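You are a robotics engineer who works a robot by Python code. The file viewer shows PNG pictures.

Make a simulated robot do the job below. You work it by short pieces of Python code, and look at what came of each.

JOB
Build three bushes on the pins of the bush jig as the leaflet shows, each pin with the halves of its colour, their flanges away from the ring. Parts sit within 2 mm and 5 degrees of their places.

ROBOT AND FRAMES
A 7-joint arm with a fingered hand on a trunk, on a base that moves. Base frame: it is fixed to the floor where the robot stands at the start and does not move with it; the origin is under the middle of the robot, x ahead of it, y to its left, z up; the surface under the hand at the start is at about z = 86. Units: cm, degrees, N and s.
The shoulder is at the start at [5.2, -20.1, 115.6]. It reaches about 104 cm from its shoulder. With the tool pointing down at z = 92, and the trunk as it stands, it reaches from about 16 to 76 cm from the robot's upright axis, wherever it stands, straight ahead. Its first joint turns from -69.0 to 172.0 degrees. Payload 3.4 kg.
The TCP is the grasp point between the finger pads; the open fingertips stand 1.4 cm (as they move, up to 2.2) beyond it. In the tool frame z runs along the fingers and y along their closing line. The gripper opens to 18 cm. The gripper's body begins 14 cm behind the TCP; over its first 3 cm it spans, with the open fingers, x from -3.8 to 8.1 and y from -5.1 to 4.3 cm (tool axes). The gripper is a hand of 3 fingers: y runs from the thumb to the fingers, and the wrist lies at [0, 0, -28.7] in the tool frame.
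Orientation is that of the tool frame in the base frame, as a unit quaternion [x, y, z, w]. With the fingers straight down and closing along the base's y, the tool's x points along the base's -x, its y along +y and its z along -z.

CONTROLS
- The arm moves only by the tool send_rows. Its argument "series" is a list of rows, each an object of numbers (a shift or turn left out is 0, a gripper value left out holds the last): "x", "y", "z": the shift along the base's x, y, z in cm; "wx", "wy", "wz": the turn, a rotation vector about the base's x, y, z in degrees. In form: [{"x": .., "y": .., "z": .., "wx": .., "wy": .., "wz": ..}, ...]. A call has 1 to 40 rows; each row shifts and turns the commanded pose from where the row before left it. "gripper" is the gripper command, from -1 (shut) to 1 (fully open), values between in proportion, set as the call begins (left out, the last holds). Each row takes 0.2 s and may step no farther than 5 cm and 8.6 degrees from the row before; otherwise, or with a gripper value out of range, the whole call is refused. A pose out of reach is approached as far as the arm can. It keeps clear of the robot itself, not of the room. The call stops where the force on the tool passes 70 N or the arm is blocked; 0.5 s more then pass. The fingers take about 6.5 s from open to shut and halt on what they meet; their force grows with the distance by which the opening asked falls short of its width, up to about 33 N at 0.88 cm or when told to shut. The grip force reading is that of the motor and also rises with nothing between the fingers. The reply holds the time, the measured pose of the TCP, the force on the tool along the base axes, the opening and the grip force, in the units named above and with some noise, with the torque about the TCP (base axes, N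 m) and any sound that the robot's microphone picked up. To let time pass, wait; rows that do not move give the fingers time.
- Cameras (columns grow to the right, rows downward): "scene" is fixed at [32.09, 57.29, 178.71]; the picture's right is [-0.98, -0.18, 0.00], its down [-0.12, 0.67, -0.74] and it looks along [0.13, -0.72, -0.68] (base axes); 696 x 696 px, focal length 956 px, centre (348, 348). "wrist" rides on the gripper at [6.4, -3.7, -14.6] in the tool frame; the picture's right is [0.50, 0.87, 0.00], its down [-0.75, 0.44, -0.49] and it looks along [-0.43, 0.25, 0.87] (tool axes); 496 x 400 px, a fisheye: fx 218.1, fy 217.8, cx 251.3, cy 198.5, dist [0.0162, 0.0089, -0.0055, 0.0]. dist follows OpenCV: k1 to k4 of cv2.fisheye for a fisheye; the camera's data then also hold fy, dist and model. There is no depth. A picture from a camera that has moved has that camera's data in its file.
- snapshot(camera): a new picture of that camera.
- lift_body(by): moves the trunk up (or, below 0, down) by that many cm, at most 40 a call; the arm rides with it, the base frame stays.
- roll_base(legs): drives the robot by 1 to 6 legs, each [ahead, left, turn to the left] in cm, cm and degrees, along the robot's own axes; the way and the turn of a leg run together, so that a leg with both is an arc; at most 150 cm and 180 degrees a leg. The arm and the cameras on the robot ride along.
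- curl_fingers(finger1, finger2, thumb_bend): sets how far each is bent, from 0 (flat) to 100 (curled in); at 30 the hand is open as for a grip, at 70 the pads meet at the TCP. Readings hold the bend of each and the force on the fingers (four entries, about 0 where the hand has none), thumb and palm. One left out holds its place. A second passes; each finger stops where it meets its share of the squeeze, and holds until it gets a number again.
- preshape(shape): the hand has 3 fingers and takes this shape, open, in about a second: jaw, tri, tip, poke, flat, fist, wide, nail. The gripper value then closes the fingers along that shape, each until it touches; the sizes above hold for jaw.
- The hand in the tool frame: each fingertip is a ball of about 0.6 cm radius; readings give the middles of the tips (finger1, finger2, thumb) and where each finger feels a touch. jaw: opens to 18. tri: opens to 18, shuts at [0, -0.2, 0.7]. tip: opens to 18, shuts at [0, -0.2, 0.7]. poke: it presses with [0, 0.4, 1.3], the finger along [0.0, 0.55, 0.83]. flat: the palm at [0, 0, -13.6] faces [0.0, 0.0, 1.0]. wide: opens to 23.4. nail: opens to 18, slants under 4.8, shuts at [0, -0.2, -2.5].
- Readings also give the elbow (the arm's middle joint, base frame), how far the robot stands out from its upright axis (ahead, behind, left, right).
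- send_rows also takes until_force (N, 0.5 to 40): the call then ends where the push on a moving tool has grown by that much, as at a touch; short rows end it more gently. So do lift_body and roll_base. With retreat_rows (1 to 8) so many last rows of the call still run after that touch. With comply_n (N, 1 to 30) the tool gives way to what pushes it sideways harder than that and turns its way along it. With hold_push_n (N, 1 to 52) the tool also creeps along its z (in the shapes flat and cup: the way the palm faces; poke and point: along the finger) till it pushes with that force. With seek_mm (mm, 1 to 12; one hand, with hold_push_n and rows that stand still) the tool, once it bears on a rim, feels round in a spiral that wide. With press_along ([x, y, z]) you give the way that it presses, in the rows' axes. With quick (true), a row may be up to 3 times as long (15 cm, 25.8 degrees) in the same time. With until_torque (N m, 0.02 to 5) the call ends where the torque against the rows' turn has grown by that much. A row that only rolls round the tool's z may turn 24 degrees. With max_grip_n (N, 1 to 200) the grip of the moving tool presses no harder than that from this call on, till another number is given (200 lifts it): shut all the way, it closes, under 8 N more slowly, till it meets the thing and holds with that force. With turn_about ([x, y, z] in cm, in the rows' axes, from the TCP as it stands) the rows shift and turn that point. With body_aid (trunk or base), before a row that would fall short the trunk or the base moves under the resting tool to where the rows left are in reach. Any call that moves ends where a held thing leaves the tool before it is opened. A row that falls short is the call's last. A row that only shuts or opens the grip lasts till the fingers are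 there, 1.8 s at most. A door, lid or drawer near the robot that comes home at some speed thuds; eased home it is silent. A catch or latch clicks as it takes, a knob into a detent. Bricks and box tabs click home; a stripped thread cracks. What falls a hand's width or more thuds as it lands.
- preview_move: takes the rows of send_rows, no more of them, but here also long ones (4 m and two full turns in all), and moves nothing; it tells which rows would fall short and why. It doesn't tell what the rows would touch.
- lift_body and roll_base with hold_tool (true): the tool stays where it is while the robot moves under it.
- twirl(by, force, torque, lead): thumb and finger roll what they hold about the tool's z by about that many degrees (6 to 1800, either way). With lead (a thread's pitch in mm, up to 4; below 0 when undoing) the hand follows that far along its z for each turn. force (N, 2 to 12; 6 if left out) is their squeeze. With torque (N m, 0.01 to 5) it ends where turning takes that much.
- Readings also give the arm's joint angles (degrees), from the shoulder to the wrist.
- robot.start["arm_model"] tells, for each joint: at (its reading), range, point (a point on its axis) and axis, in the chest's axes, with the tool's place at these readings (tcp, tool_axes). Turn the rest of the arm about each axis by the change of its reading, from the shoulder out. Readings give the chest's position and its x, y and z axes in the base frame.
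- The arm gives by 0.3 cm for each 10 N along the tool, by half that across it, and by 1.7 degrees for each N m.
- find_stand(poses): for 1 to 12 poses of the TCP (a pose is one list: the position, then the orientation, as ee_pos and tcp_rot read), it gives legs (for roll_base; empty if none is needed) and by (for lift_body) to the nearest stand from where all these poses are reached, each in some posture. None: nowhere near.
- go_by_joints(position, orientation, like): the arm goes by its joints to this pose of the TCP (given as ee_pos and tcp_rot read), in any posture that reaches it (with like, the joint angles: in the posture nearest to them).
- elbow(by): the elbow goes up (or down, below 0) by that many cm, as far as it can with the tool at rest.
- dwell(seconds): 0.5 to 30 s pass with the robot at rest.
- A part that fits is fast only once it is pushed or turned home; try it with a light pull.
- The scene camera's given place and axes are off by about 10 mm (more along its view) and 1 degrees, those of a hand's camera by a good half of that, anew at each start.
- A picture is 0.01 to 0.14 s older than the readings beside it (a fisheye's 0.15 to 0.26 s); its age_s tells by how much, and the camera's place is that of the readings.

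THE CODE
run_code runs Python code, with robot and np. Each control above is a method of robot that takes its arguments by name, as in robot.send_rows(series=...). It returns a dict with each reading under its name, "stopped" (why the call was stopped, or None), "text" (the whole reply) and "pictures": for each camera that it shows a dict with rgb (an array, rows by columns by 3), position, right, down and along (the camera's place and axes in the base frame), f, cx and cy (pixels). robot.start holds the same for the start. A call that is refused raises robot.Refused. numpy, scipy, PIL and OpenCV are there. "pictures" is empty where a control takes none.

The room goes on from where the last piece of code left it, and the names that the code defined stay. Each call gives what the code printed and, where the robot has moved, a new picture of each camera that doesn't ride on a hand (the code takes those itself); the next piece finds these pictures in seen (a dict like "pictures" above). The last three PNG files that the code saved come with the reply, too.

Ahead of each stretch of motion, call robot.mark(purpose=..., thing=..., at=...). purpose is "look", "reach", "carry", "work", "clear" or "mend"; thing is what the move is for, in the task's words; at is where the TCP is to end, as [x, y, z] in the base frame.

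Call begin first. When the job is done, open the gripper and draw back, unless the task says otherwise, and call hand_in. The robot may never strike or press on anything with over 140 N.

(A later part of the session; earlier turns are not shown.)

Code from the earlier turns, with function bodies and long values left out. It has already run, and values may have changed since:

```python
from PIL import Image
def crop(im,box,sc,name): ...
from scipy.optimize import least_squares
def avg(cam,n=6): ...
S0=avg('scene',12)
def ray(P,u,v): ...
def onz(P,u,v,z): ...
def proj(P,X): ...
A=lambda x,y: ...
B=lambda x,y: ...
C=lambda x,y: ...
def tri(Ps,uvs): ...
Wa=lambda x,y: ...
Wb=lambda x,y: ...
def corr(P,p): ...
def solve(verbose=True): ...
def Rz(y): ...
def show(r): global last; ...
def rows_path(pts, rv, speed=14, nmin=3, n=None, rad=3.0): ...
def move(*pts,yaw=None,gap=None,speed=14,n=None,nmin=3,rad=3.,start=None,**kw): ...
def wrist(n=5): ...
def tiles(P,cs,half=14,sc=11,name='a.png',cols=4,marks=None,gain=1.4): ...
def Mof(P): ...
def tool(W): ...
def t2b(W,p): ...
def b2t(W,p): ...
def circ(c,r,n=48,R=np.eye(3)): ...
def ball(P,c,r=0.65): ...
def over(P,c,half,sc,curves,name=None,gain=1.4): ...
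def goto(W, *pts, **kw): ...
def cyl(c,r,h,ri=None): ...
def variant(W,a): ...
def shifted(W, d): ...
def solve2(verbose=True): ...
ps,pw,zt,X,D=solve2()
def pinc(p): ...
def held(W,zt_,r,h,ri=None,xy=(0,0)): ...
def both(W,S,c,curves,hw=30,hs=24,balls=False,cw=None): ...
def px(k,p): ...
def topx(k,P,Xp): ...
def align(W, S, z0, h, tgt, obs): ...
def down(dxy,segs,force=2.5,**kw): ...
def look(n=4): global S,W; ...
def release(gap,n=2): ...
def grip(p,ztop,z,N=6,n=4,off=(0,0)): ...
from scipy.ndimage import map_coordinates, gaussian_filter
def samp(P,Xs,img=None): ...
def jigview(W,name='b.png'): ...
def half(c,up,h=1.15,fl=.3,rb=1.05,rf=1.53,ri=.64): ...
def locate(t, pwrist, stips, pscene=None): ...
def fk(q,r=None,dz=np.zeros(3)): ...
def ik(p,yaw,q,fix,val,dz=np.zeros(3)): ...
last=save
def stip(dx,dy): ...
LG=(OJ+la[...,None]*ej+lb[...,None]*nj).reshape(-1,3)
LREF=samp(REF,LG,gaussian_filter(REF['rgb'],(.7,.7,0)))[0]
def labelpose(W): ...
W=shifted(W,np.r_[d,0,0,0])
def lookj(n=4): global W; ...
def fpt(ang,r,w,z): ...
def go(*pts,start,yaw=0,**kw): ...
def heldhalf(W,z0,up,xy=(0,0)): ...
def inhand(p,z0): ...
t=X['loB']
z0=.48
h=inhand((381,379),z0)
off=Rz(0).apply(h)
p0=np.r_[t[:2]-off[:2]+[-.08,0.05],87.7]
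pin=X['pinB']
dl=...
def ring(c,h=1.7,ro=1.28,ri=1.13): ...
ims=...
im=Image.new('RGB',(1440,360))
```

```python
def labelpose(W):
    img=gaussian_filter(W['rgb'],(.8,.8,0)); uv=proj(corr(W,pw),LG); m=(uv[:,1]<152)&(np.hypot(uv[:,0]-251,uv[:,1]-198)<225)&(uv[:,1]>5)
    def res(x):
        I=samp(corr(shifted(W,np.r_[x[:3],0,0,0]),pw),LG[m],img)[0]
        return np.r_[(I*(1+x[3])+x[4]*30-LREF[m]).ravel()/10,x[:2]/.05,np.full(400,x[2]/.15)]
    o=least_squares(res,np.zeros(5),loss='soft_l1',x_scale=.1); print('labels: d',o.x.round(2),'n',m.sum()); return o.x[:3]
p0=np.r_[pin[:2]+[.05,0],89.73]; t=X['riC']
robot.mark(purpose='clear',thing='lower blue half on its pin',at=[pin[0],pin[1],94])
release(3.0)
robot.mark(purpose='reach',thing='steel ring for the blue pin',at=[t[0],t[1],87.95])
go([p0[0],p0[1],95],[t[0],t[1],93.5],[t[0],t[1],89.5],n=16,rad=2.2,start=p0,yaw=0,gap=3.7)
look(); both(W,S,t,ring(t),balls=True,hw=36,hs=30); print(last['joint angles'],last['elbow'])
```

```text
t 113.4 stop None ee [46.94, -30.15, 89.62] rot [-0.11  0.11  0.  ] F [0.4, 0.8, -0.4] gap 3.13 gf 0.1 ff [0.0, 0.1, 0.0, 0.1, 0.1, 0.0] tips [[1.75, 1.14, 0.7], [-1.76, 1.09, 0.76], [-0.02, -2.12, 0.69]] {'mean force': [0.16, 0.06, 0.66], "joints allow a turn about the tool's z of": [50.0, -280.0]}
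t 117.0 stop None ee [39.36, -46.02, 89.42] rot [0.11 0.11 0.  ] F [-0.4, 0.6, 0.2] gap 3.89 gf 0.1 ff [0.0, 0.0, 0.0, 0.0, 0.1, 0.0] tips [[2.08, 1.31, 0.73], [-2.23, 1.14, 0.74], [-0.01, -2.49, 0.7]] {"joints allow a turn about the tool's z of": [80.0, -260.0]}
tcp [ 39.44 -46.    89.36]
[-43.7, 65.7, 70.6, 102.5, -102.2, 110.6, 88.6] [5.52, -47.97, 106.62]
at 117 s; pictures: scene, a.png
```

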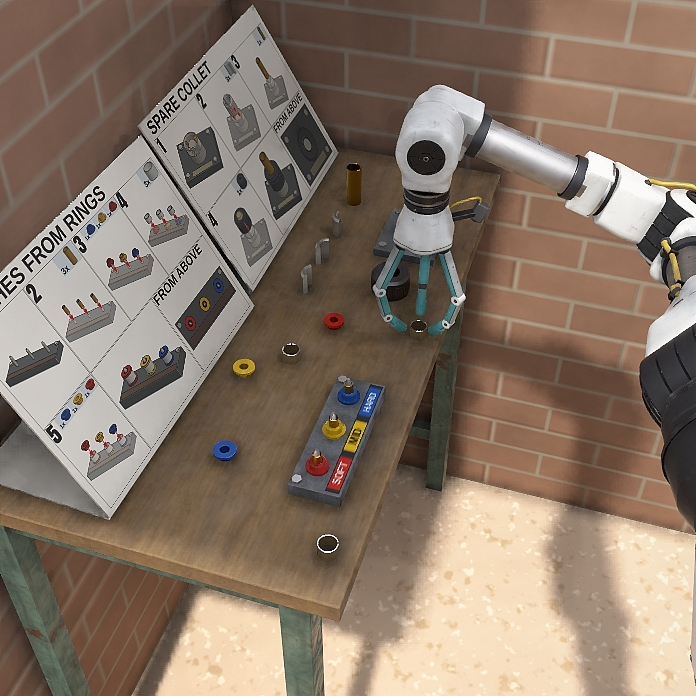

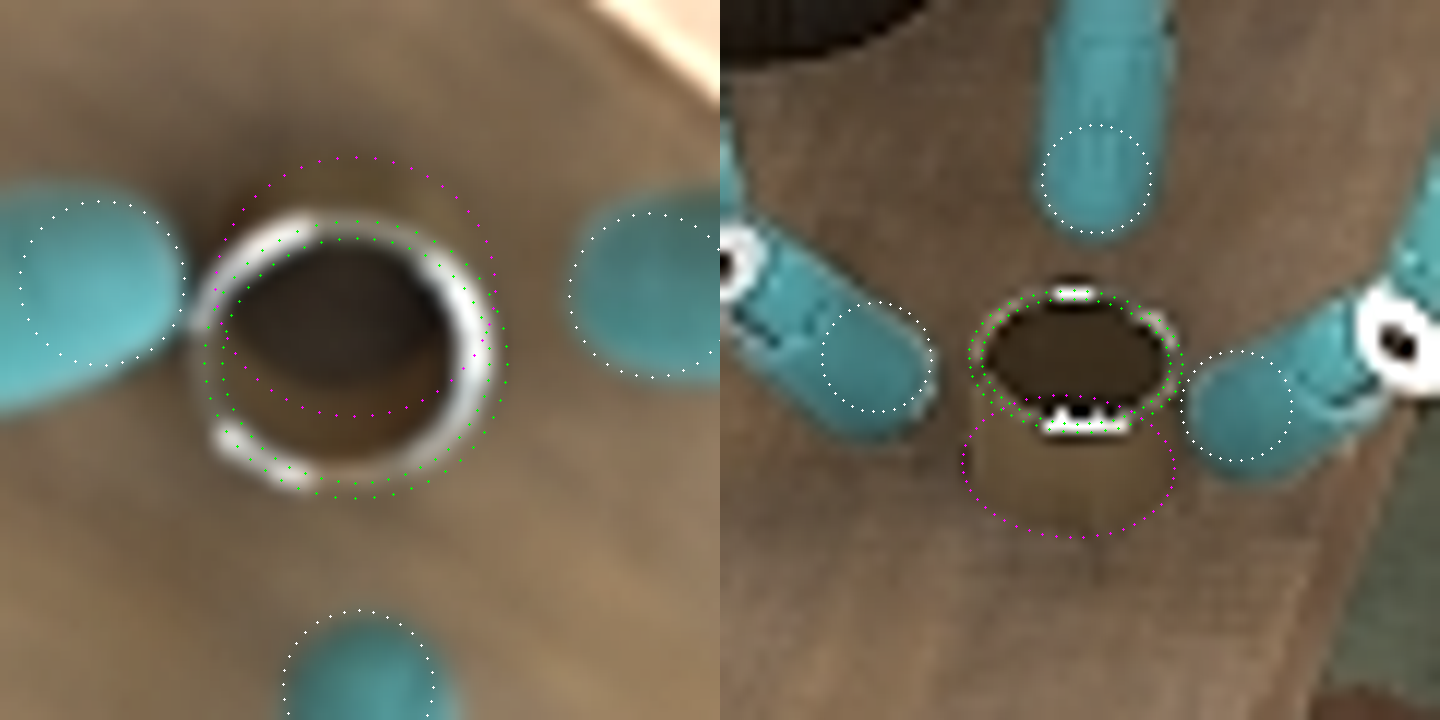

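```python
def pick(t,pw_,st,psn,above,N=6):
    d=locate(t,pw_,stip(*st),psn); q=d+[0,0,above]
    pv=robot.preview_move(series=[dict(x=q[0],y=q[1],z=q[2])])['text']; assert pv.startswith('every'),pv
    move(q,start=np.zeros(3),n=4)
    return show(robot.send_rows(series=[{}]*2,gripper=-1,max_grip_n=N))
z0=.2; pick(t,(339,350),(-1,9),(1076,359),z0)
assert 2.0<last['finger_gap']<2.8 and last['grasp_force']>3
p0=t+[0,0,z0]; pin=X['pinB']
robot.mark(purpose='carry',thing='steel ring onto the lower blue half',at=[pin[0],pin[1],90.25])
go([p0[0],p0[1],95.6],[pin[0],pin[1],94.2],n=16,rad=3.5,start=p0,yaw=0)
def heldring(W,z0,xy=(0,0)): return [np.concatenate(ring(t2b(W,[xy[0],xy[1],z0])))]
T=lookj(); both(W,S,pin+[0,0,.5],heldring(W,z0)+pinc(pin),hw=36,hs=30)
```

```text
x [ 0.02  0.15  0.02 -0.01 -0.03  0.  ] res [ 0.3  1.1 -0.  -0.1 -0.5  0.   0.   0.2 -0.3 -0.4  0.2  0.2] tcp [ 39.45 -45.85  89.38] part-tcp [-0.07 -0.38 -1.66]
t 118.1 stop None ee [39.1, -46.5, 87.82] rot [0.11 0.11 0.11] F [-0.1, 0.4, -0.9] gap 3.89 gf 0.2 ff [0.0, 0.0, 0.0, 0.1, 0.0, 0.1] tips [[2.08, 1.31, 0.73], [-2.23, 1.14, 0.74], [-0.01, -2.49, 0.7]] {"joints allow a turn about the tool's z of": [80.0, -260.0]}
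t 119.9 stop None ee [39.12, -46.53, 87.8] rot [0.11 0.11 0.  ] F [-0.2, 0.6, 0.4] gap 2.25 gf 5.3 ff [3.8, 4.0, 0.0, 0.1, 3.2, 0.0] tips [[1.63, 0.86, 0.61], [-1.41, 0.8, 0.76], [0.04, -1.62, 0.73]] {'mean force': [-0.02, -0.17, 0.13], 'touch': [[1.15, 0.72, 0.73], [-0.97, 0.61, 0.7], [0.04, -1.23, 0.78]], "joints allow a turn about the tool's z of": [80.0, -260.0]}
t 123.5 stop None ee [46.64, -30.59, 94.32] rot [ 0.11 -0.34  0.  ] F [-0.5, 0.3, -0.5] gap 2.34 gf 5.9 ff [5.4, 5.3, 0.0, 0.1, 4.8, 0.0] tips [[1.49, 0.86, 0.7], [-1.41, 0.8, 0.76], [-0.04, -1.58, 0.57]] {'touch': [[1.1, 0.63, 0.66], [-1.07, 0.58, 0.7], [-0.04, -1.2, 0.56]], "joints allow a turn about the tool's z of": [50.0, -280.0]}
tcp [ 46.69 -30.61  94.2 ]
labels: d [-0.1  -0.24  0.   -0.03  0.04] n 1661
true tcp [ 46.58 -30.85  94.21] pin - tcp [ 0.36  0.6  -2.91]
at 123 s; pictures: scene, a.png
```

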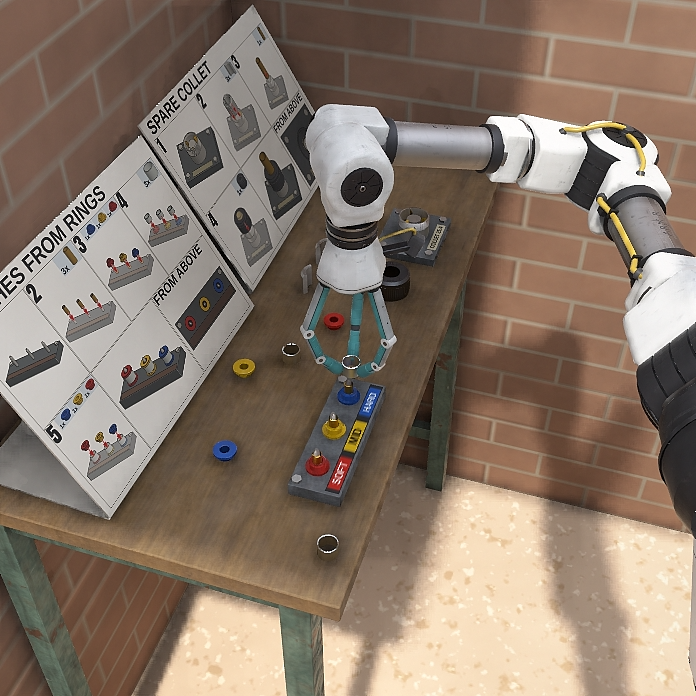

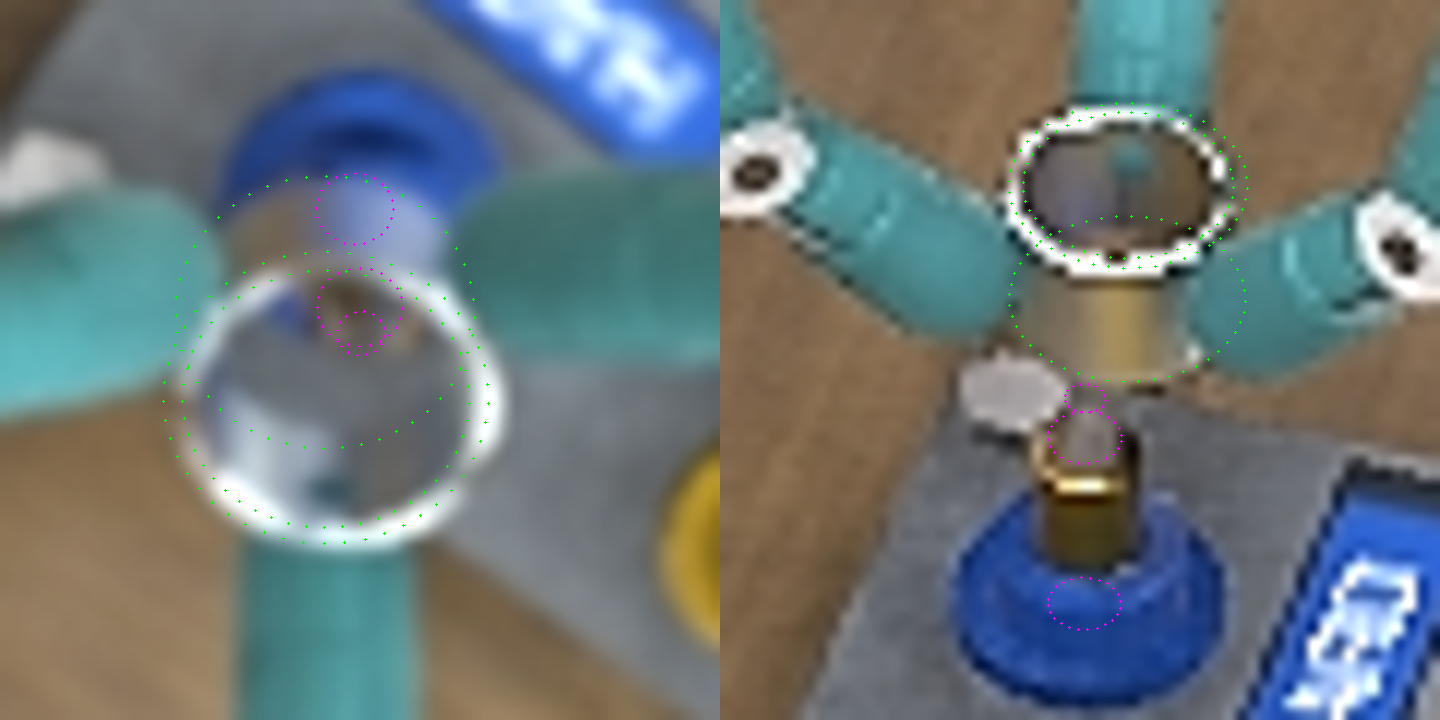

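```python
dl=align(W,S,z0,1.75,pin,[('w','held',0,(339,408),.3),('w','tgt',3.1,(361,210),.4),('s','held',0,(1119,191),.25),('s','tgt',3.1,(1088,597),.3)])
h=inhand((339,408),z0); print(h)
move([dl[0],dl[1],-1.2],[dl[0],dl[1],dl[2]-1.65],start=np.zeros(3),n=6,rad=1)
def lowhalf(p): return [np.r_[circ(np.r_[p[:2],89.22],1.08),circ(np.r_[p[:2],88.2],1.53),circ(p,.22,16)]]
T=lookj(); both(W,S,pin-[0,0,1],heldring(W,z0,h)+lowhalf(pin),hw=30,hs=24); print(pin-t2b(W,h))
```

```text
x [ 0.07 -0.03 -0.01 -0.01  0.11  0.02  0.    0.   -0.02 -0.    0.01] res [-0.3  0.2  0.2 -0.4  0.4  0.1 -0.6 -0.1] 
to go (bottom) [ 0.27  0.52 -0.92] (top) [ 0.27  0.52 -2.67]
[0.00937391 0.11222401 0.2       ]
t 125.1 stop None ee [46.98, -29.96, 91.74] rot [ 0.11 -0.34  0.  ] F [0.1, 0.6, -0.2] gap 2.36 gf 6.5 ff [5.9, 5.6, 0.0, 0.1, 4.6, 0.1] tips [[1.49, 0.86, 0.7], [-1.41, 0.8, 0.76], [-0.04, -1.58, 0.57]] {'touch': [[1.17, 0.75, 0.73], [-1.1, 0.66, 0.66], [0.04, -1.08, 0.57]], "joints allow a turn about the tool's z of": [50.0, -280.0]}
tcp [ 47.07 -29.94  91.64]
labels: d [-0.05 -0.01  0.02  0.04  0.14] n 1598
true tcp [ 47.02 -29.95  91.66] pin - tcp [-0.08 -0.3  -0.36]
[-0.067155   -0.41296582 -0.16299978]
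at 125 s; pictures: scene, a.png
```

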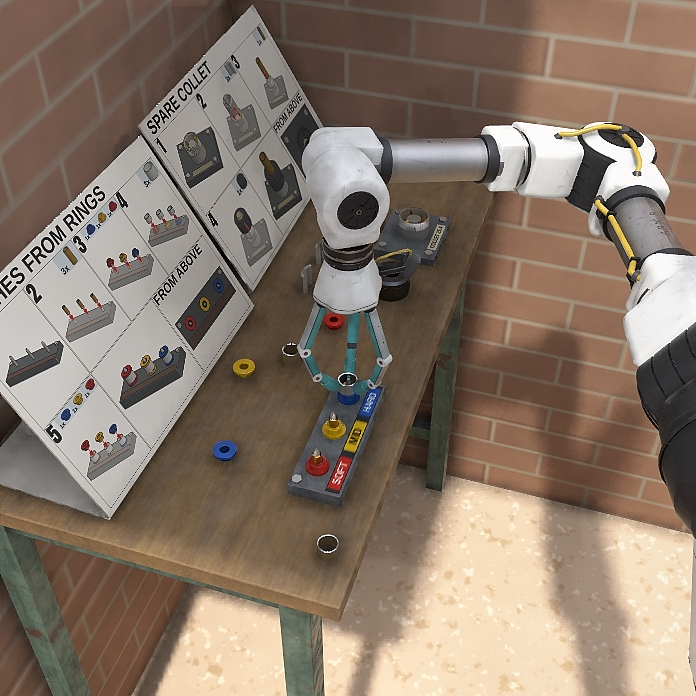

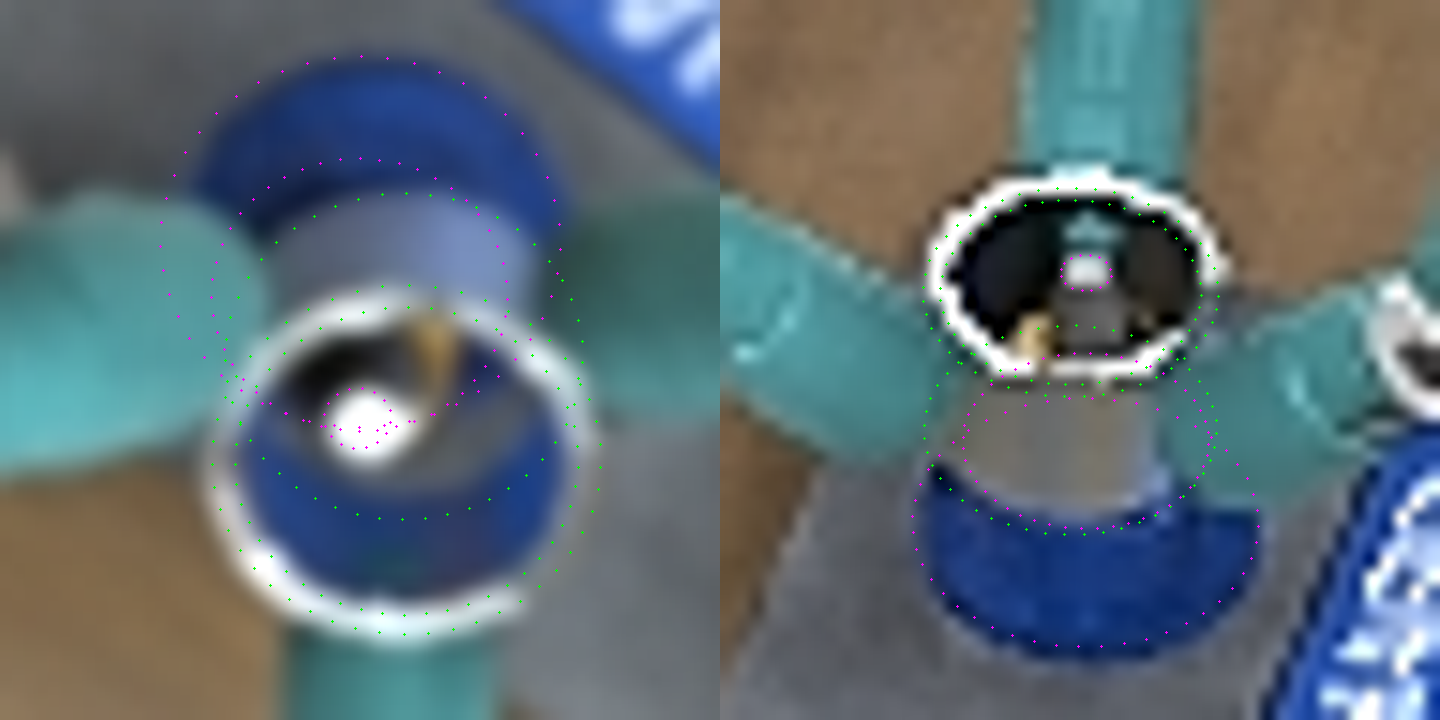

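```python
print(topx('w',W,pin-[0,0,3.1]),topx('s',S,pin-[0,0,3.1]))
tw=topx('w',W,pin-[0,0,3.1])+[23,2]; ts=topx('s',S,pin-[0,0,3.1])+[4,5]
dl=align(W,S,z0,1.75,pin,[('w','held',0,(402,463),.3),('w','tgt',3.1,tw,.4),('s','held',0,(1076,275),.25),('s','tgt',3.1,ts,.3)])
assert np.abs(dl[:2]).max()<.35
down(dl,[(.4,.13),(1.5,.12)],force=4)
T=lookj(); both(W,S,pin-[0,0,1.5],heldring(W,z0,h)+lowhalf(pin),hw=30,hs=24); print(pin-t2b(W,h))
```

```text
[360. 247.] [1086.  522.]
x [ 0.01 -0.13  0.01  0.03  0.07 -0.03  0.   -0.   -0.04  0.03 -0.02] res [ 0.  -0.2 -0.3  0.2 -0.3 -0.1 -0.1 -0.2] 
to go (bottom) [-0.11 -0.21  1.53] (top) [-0.1  -0.21 -0.22]
t 128.9 stop stopped in row 17: the force on the tool changed by as much as was asked; the commanded pose now lies on the row's line, as far along as the tool got ee [46.96, -30.29, 90.22] rot [ 0.11 -0.34  0.  ] F [0.1, 0.2, 0.2] gap 2.46 gf 6.3 ff [6.0, 5.9, 0.0, 0.1, 4.8, 0.1] tips [[1.51, 0.88, 0.62], [-1.41, 0.8, 0.76], [-0.04, -1.58, 0.57]] {'touch': [[1.14, 0.69, 0.54], [-1.05, 0.61, 0.73], [0.06, -1.24, 0.58]], "joints allow a turn about the tool's z of": [50.0, -280.0], 'stopped in row 17': "the force on the tool changed by as much as was asked; the commanded pose now lies on the row's line, as far along as the tool got"}
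sank 1.52 of 1.9
tcp [ 46.94 -30.25  90.17]
labels: d [-0.01  0.01  0.02  0.17  0.08] n 1202
true tcp [ 46.93 -30.24  90.19] pin - tcp [ 0.01 -0.    1.11]
[ 0.02128794 -0.11335398  1.3091121 ]
at 129 s; pictures: scene, a.png
```

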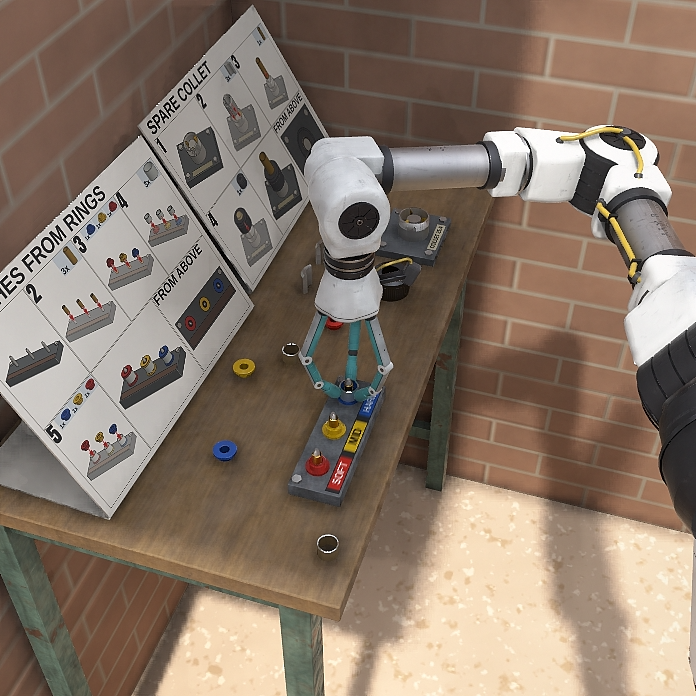

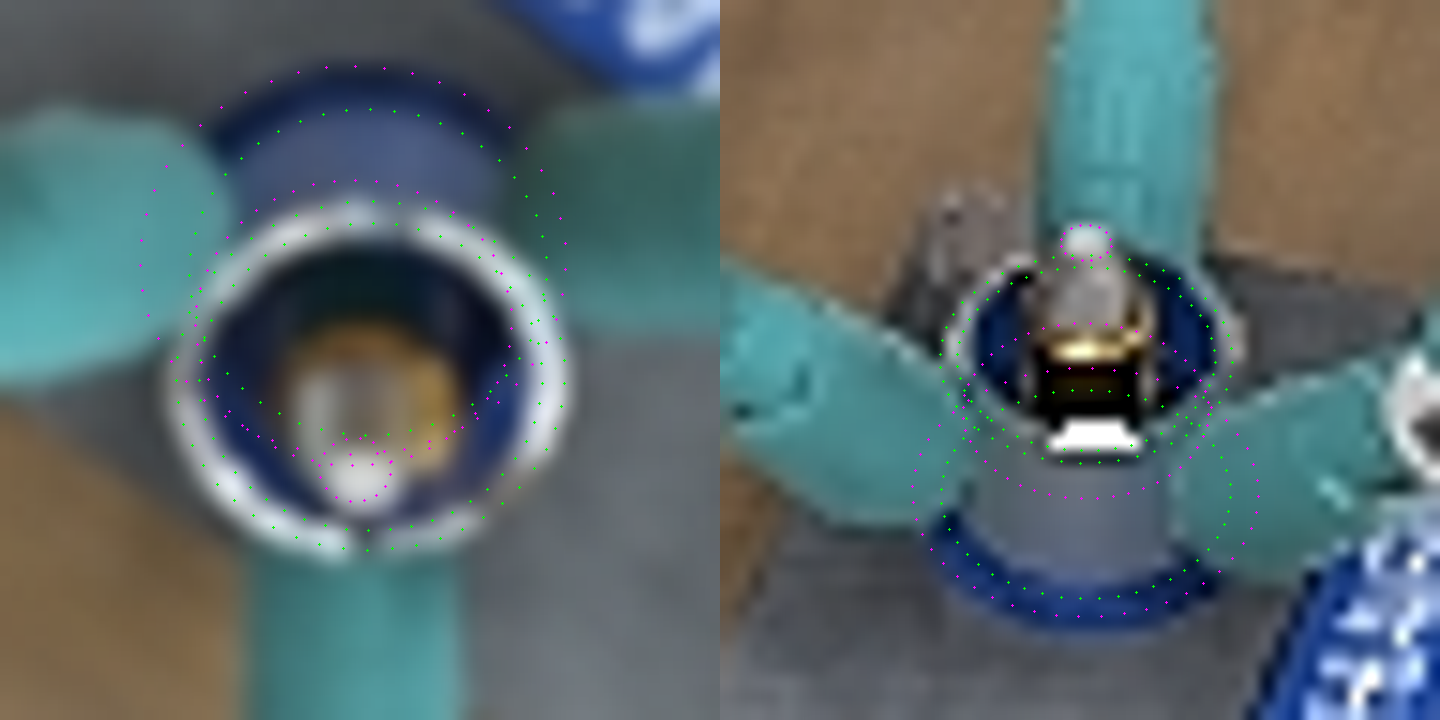

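```python
p0=T; t=X['riB']
robot.mark(purpose='clear',thing='ring on the blue pin',at=[pin[0],pin[1],94])
release(3.7)
robot.mark(purpose='reach',thing='steel ring for the yellow pin',at=[t[0],t[1],87.95])
go([p0[0],p0[1],95],[t[0],t[1],93.7],[t[0],t[1],89.5],n=14,rad=2.2,start=p0,yaw=0)
look(); both(W,S,t,ring(t),balls=True,hw=36,hs=30)
```

```text
t 130.3 stop None ee [47.07, -30.21, 90.08] rot [ 0.11 -0.34  0.  ] F [0.5, -0.5, 0.8] gap 3.69 gf 0.1 ff [0.0, 0.1, 0.0, 0.1, 0.0, 0.0] tips [[2.17, 1.27, 0.74], [-2.12, 1.27, 0.62], [-0.08, -2.5, 0.62]] {'mean force': [-0.14, -0.13, 0.41], "joints allow a turn about the tool's z of": [50.0, -280.0]}
t 133.5 stop None ee [56.41, -38.15, 89.64] rot [0.11 0.11 0.  ] F [-0.1, -0.1, -0.3] gap 3.57 gf 0.0 ff [0.1, 0.0, 0.1, 0.0, 0.1, 0.1] tips [[2.23, 1.38, 0.78], [-2.12, 1.27, 0.62], [-0.08, -2.5, 0.62]] {"joints allow a turn about the tool's z of": [70.0, -270.0]}
tcp [ 56.5  -38.18  89.47]
at 133 s; pictures: scene, a.png
```

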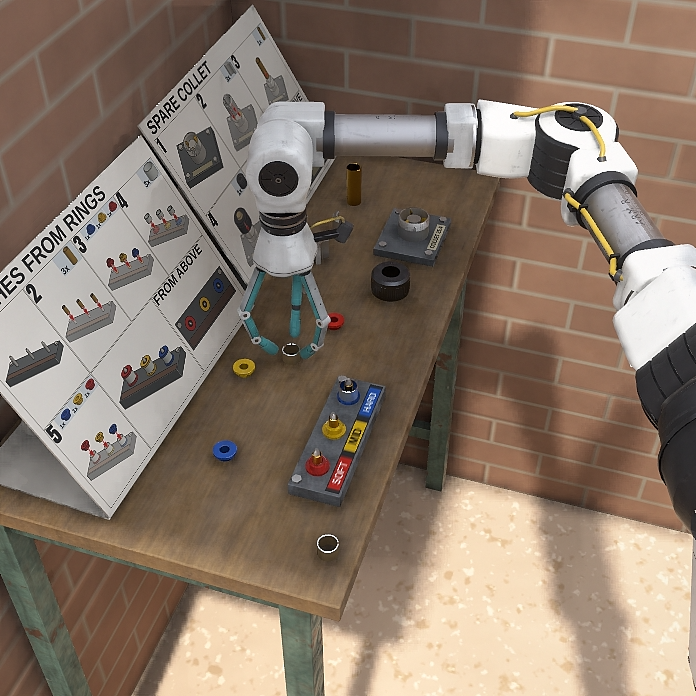

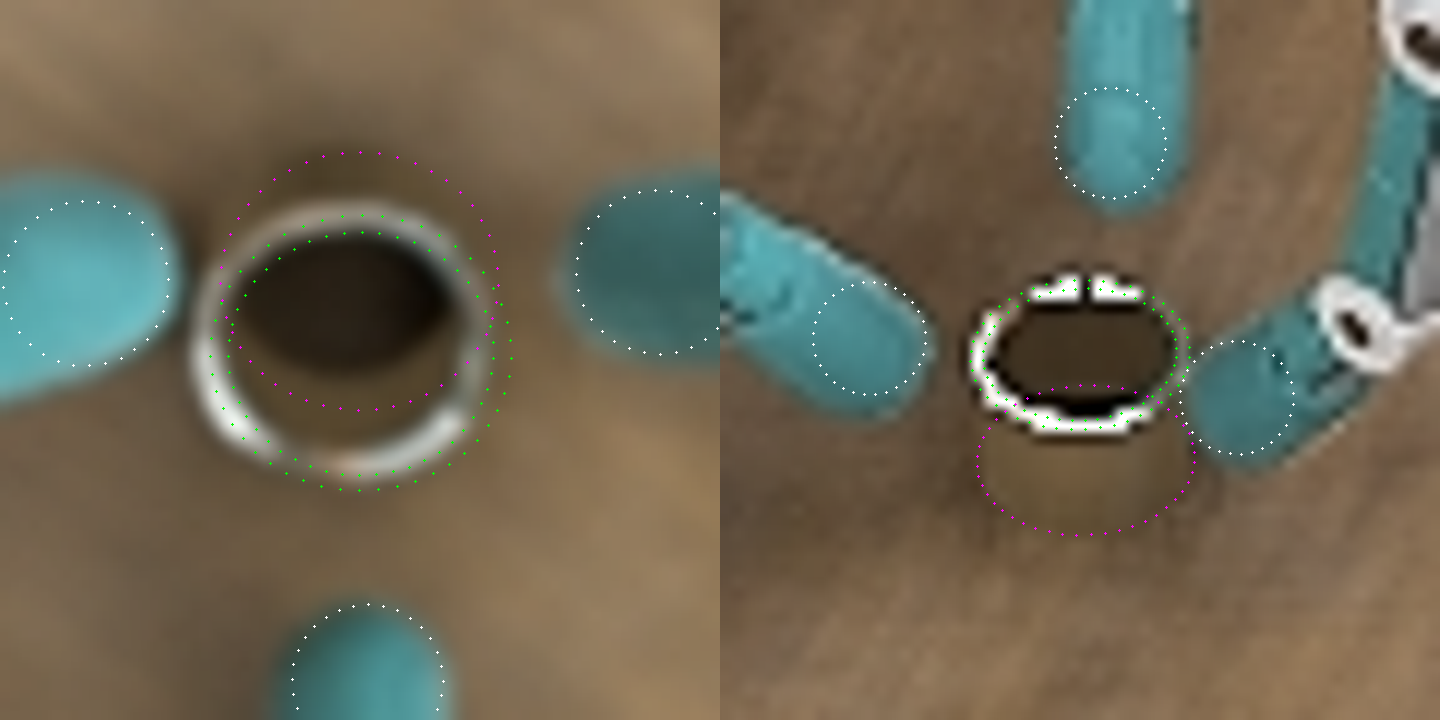

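```python
def here():
    p=robot.snapshot(camera='wrist')['pictures']['wrist']; return (tool(p)[0]+last['ee_pos'])/2+[-.04,-.05,0]
z0=.2; pick(t,(343,342),(7,7),(1081,355),z0)
assert 2.0<last['finger_gap']<2.8 and last['grasp_force']>3
p0=here(); pin=X['pinY']
robot.mark(purpose='carry',thing='steel ring onto the lower yellow half',at=[pin[0],pin[1],90.25])
go([p0[0],p0[1],95.3],[pin[0],pin[1],95.3],[pin[0],pin[1],91.75],n=20,rad=3,start=p0,yaw=0)
T=lookj(); both(W,S,pin-[0,0,1],heldring(W,z0)+lowhalf(pin),hw=30,hs=24); print(topx('w',W,pin-[0,0,3.1]),topx('s',S,pin-[0,0,3.1]))
```

```text
x [-0.03  0.16  0.09 -0.02 -0.01 -0.01] res [ 0.   1.1  0.2 -0.4 -0.2 -0.4 -0.1  0.6 -1.3 -0.5  0.5 -0. ] tcp [ 56.47 -38.02  89.56] part-tcp [-0.03 -0.23 -1.86]
t 134.6 stop None ee [56.36, -38.33, 87.69] rot [0.11 0.11 0.  ] F [-0.6, 0.1, 0.2] gap 3.57 gf 0.1 ff [0.1, 0.0, 0.0, 0.1, 0.0, 0.0] tips [[2.23, 1.38, 0.78], [-2.12, 1.27, 0.62], [-0.08, -2.5, 0.62]] {"joints allow a turn about the tool's z of": [70.0, -270.0]}
t 135.7 stop None ee [56.35, -38.33, 87.68] rot [0.11 0.   0.  ] F [0.7, 0.4, 1.1] gap 2.31 gf 5.7 ff [5.4, 5.3, 0.1, 0.0, 5.7, 0.1] tips [[1.44, 0.95, 0.75], [-1.56, 0.9, 0.66], [0.0, -1.75, 0.58]] {'mean force': [0.14, -0.1, 0.44], 'touch': [[1.09, 0.56, 0.7], [-1.18, 0.57, 0.74], [-0.03, -1.23, 0.59]], "joints allow a turn about the tool's z of": [70.0, -270.0]}
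t 140.0 stop None ee [48.16, -23.84, 91.92] rot [0.11 0.   0.  ] F [-0.6, -0.3, -0.1] gap 2.05 gf 5.9 ff [5.8, 5.5, 0.1, 0.0, 5.6, 0.0] tips [[1.4, 0.8, 0.66], [-1.56, 0.9, 0.66], [0.0, -1.67, 0.65]] {'touch': [[1.13, 0.6, 0.66], [-1.05, 0.58, 0.7], [0.01, -1.27, 0.71]], "joints allow a turn about the tool's z of": [40.0, -290.0]}
tcp [ 48.11 -23.98  91.97]
labels: d [-0.1  -0.05  0.1  -0.03  0.19] n 3751
true tcp [ 48.01 -24.03  92.07] pin - tcp [-0.16  0.07 -0.77]
[358. 257.] [1083.  520.]
at 140 s; pictures: scene, a.png
```

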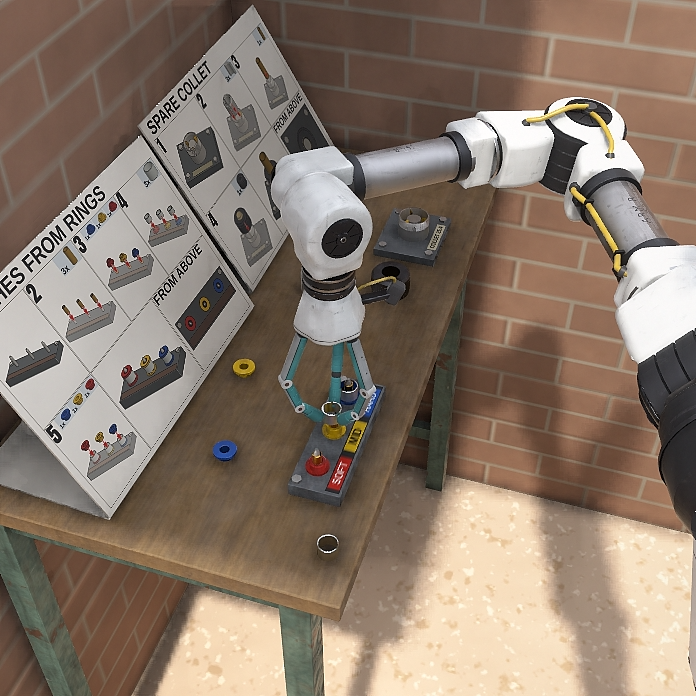

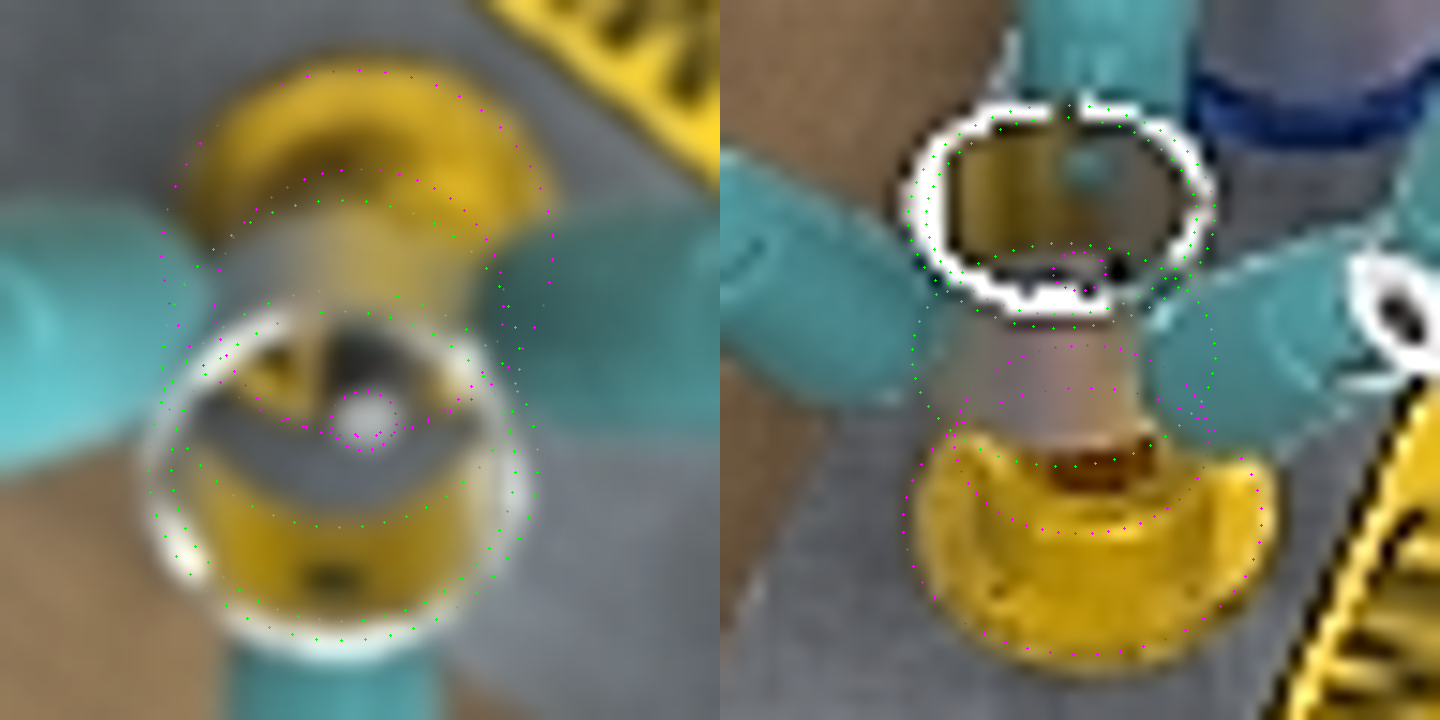

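```python
dl=align(W,S,z0,1.75,pin,[('w','held',0,(336,476),.3),('w','tgt',3.1,(368,250),.4),('s','held',0,(1058,206),.25),('s','tgt',3.1,(1093,526),.3)])
h=inhand((336,476),z0)
assert np.abs(dl[:2]).max()<.4
down(dl,[(.5,.17),(1.7,.12)],force=4)
T=lookj(); both(W,S,pin-[0,0,1.5],heldring(W,z0,h)+lowhalf(pin),hw=30,hs=24); print(pin-t2b(W,h))
```

```text
x [ 0.   -0.03  0.02 -0.04 -0.03 -0.02 -0.    0.   -0.07  0.02 -0.03] res [ 0.1 -0.1 -0.1  0.1 -0.1  0.  -0.6 -0.3] 
to go (bottom) [-0.27  0.15  1.11] (top) [-0.28  0.15 -0.64]
t 144.0 stop stopped in row 18: the force on the tool changed by as much as was asked; the commanded pose now lies on the row's line, as far along as the tool got ee [47.78, -23.82, 90.06] rot [-0.46  0.11  0.11] F [0.3, -0.7, 1.9] gap 2.37 gf 5.8 ff [5.8, 6.0, 0.0, 0.0, 5.8, 0.0] tips [[1.44, 0.63, 0.72], [-1.47, 0.8, 0.61], [0.0, -1.67, 0.65]] {'touch': [[1.06, 0.45, 0.68], [-1.12, 0.51, 0.72], [-0.08, -1.32, 0.72]], "joints allow a turn about the tool's z of": [40.0, -290.0], 'stopped in row 18': "the force on the tool changed by as much as was asked; the commanded pose now lies on the row's line, as far along as the tool got"}
sank 1.86 of 2.2
tcp [ 47.72 -23.84  90.19]
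labels: d [-0.09 -0.01 -0.01 -0.03  0.32] n 3318
true tcp [ 47.63 -23.84  90.18] pin - tcp [ 0.22 -0.12  1.12]
[ 0.1613274  -0.09423506  1.31783503]
at 144 s; pictures: scene, a.png
```

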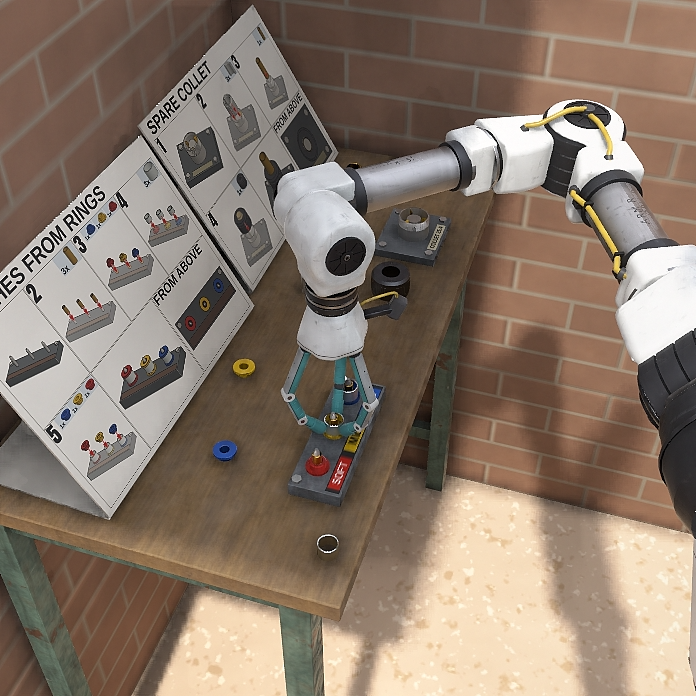

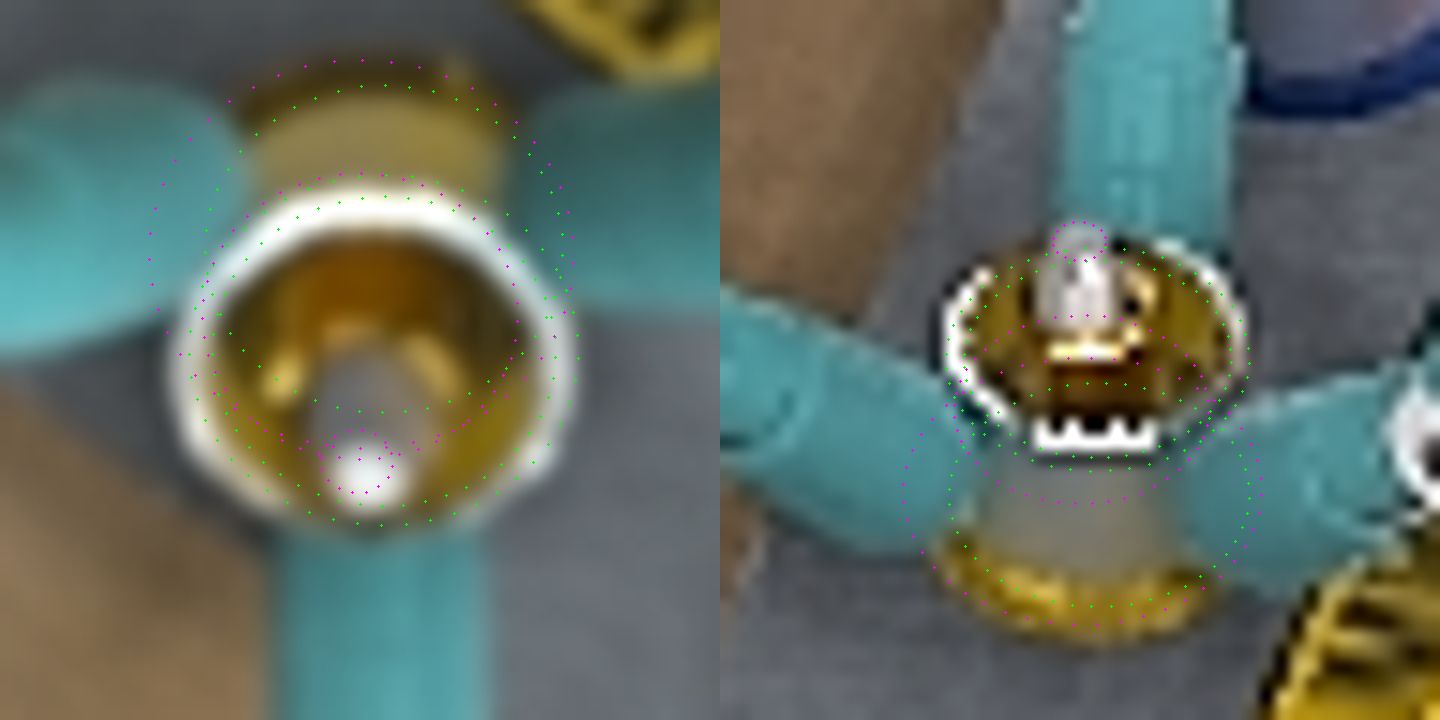

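```python
t=X['riA']
robot.mark(purpose='clear',thing='ring on the yellow pin',at=[pin[0],pin[1],94])
release(3.7); p0=here()
robot.mark(purpose='reach',thing='steel ring for the red pin',at=[t[0],t[1],87.95])
go([p0[0],p0[1],95.2],[t[0],t[1],94],[t[0],t[1],89.5],n=16,rad=2.2,start=p0,yaw=0)
look(); both(W,S,t,ring(t),balls=True,hw=36,hs=30); print(last['joint angles'])
```

```text
t 145.4 stop None ee [47.73, -23.56, 89.91] rot [-0.46  0.11  0.  ] F [0.0, 0.6, -1.4] gap 3.7 gf 0.0 ff [0.1, 0.0, 0.0, 0.0, 0.0, 0.1] tips [[2.12, 1.2, 0.75], [-2.12, 1.25, 0.67], [-0.02, -2.48, 0.7]] {'mean force': [-0.32, -0.06, 0.94], "joints allow a turn about the tool's z of": [40.0, -290.0]}
t 149.1 stop None ee [45.31, -6.97, 89.42] rot [0.   0.11 0.  ] F [0.5, 0.0, -0.4] gap 3.7 gf 0.1 ff [0.1, 0.1, 0.0, 0.0, 0.0, 0.0] tips [[2.12, 1.2, 0.75], [-2.12, 1.25, 0.67], [-0.02, -2.48, 0.7]] {"joints allow a turn about the tool's z of": [20.0, -320.0]}
tcp [45.32 -6.97 89.46]
[-46.0, 120.8, 48.7, 120.6, -77.8, 74.6, 152.8]
at 149 s; pictures: scene, a.png
```

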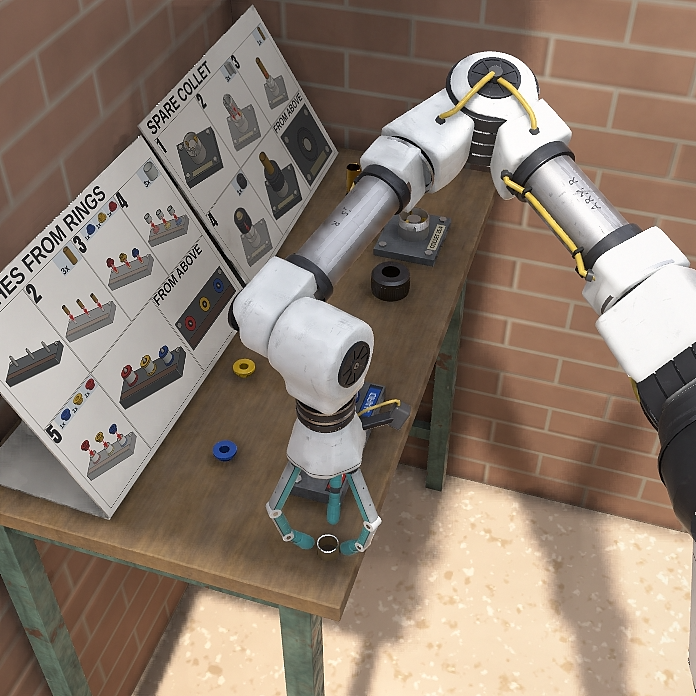

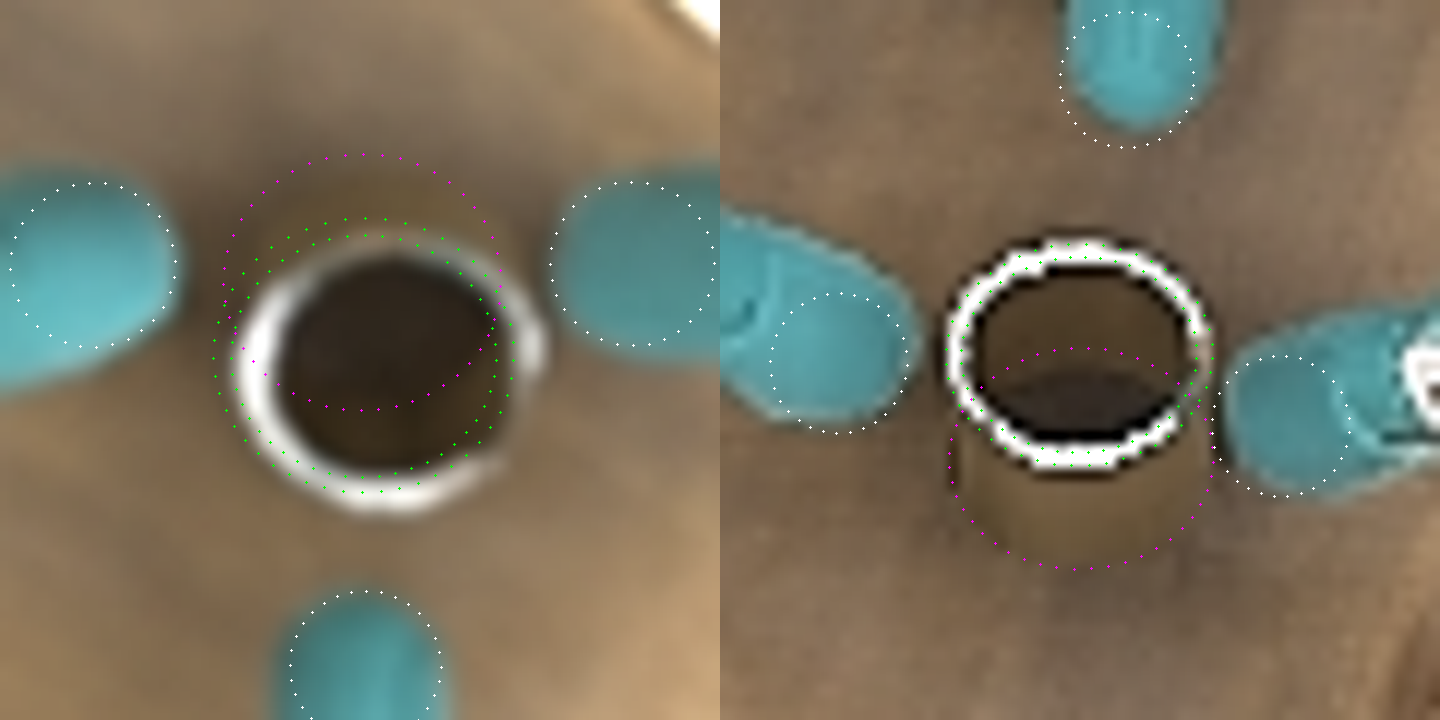

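```python
z0=.2; pick(t,(388,370),(13,-17),(1080,354),z0)
assert 2.0<last['finger_gap']<2.8 and last['grasp_force']>3
p0=here(); pin=X['pinR']
robot.mark(purpose='carry',thing='steel ring onto the lower red half',at=[pin[0],pin[1],90.25])
go([p0[0],p0[1],95.3],[pin[0],pin[1],95.3],[pin[0],pin[1],91.55],n=19,rad=3,start=p0,yaw=0)
T=lookj(); both(W,S,pin-[0,0,1],heldring(W,z0)+lowhalf(pin),hw=30,hs=24); print(topx('w',W,pin-[0,0,3.1]),topx('s',S,pin-[0,0,3.1]))
```

```text
x [-0.02 -0.21  0.01 -0.02  0.01  0.  ] res [-0.1 -1.5  0.2 -0.3  0.2  0.1 -0.5  0.3 -1.2 -0.2  0.4  0.4] tcp [45.3  -7.19 89.47] part-tcp [ 0.04  0.24 -1.75]
t 150.2 stop None ee [45.34, -6.89, 88.02] rot [0.   0.11 0.  ] F [-0.6, -0.5, -0.1] gap 3.7 gf 0.0 ff [0.1, 0.0, 0.0, 0.1, 0.0, 0.0] tips [[2.12, 1.2, 0.75], [-2.12, 1.25, 0.67], [-0.02, -2.48, 0.7]] {"joints allow a turn about the tool's z of": [20.0, -320.0]}
t 151.5 stop None ee [45.34, -6.87, 88.03] rot [0.11 0.11 0.  ] F [0.1, -0.6, 0.1] gap 2.4 gf 5.9 ff [4.8, 4.8, 0.1, 0.1, 4.5, 0.0] tips [[1.49, 0.86, 0.7], [-1.5, 0.89, 0.61], [0.01, -1.48, 0.63]] {'mean force': [0.06, -0.09, -0.19], 'touch': [[1.1, 0.69, 0.76], [-1.2, 0.74, 0.63], [0.05, -1.11, 0.56]], "joints allow a turn about the tool's z of": [20.0, -320.0]}
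t 155.8 stop None ee [48.87, -17.78, 91.35] rot [ 0.   -0.23  0.11] F [-0.7, 0.5, 0.3] gap 2.18 gf 6.0 ff [5.2, 5.4, 0.0, 0.0, 4.0, 0.0] tips [[1.53, 0.99, 0.76], [-1.48, 0.93, 0.66], [0.0, -1.55, 0.71]] {'touch': [[1.07, 0.81, 0.67], [-1.28, 0.8, 0.73], [-0.03, -1.0, 0.68]], "joints allow a turn about the tool's z of": [40.0, -300.0]}
tcp [ 48.77 -17.69  91.38]
labels: d [-0.03 -0.17  0.07 -0.01  0.22] n 5693
true tcp [ 48.74 -17.85  91.45] pin - tcp [ 0.01  0.18 -0.15]
[360. 249.] [1078.  527.]
at 156 s; pictures: scene, a.png
```

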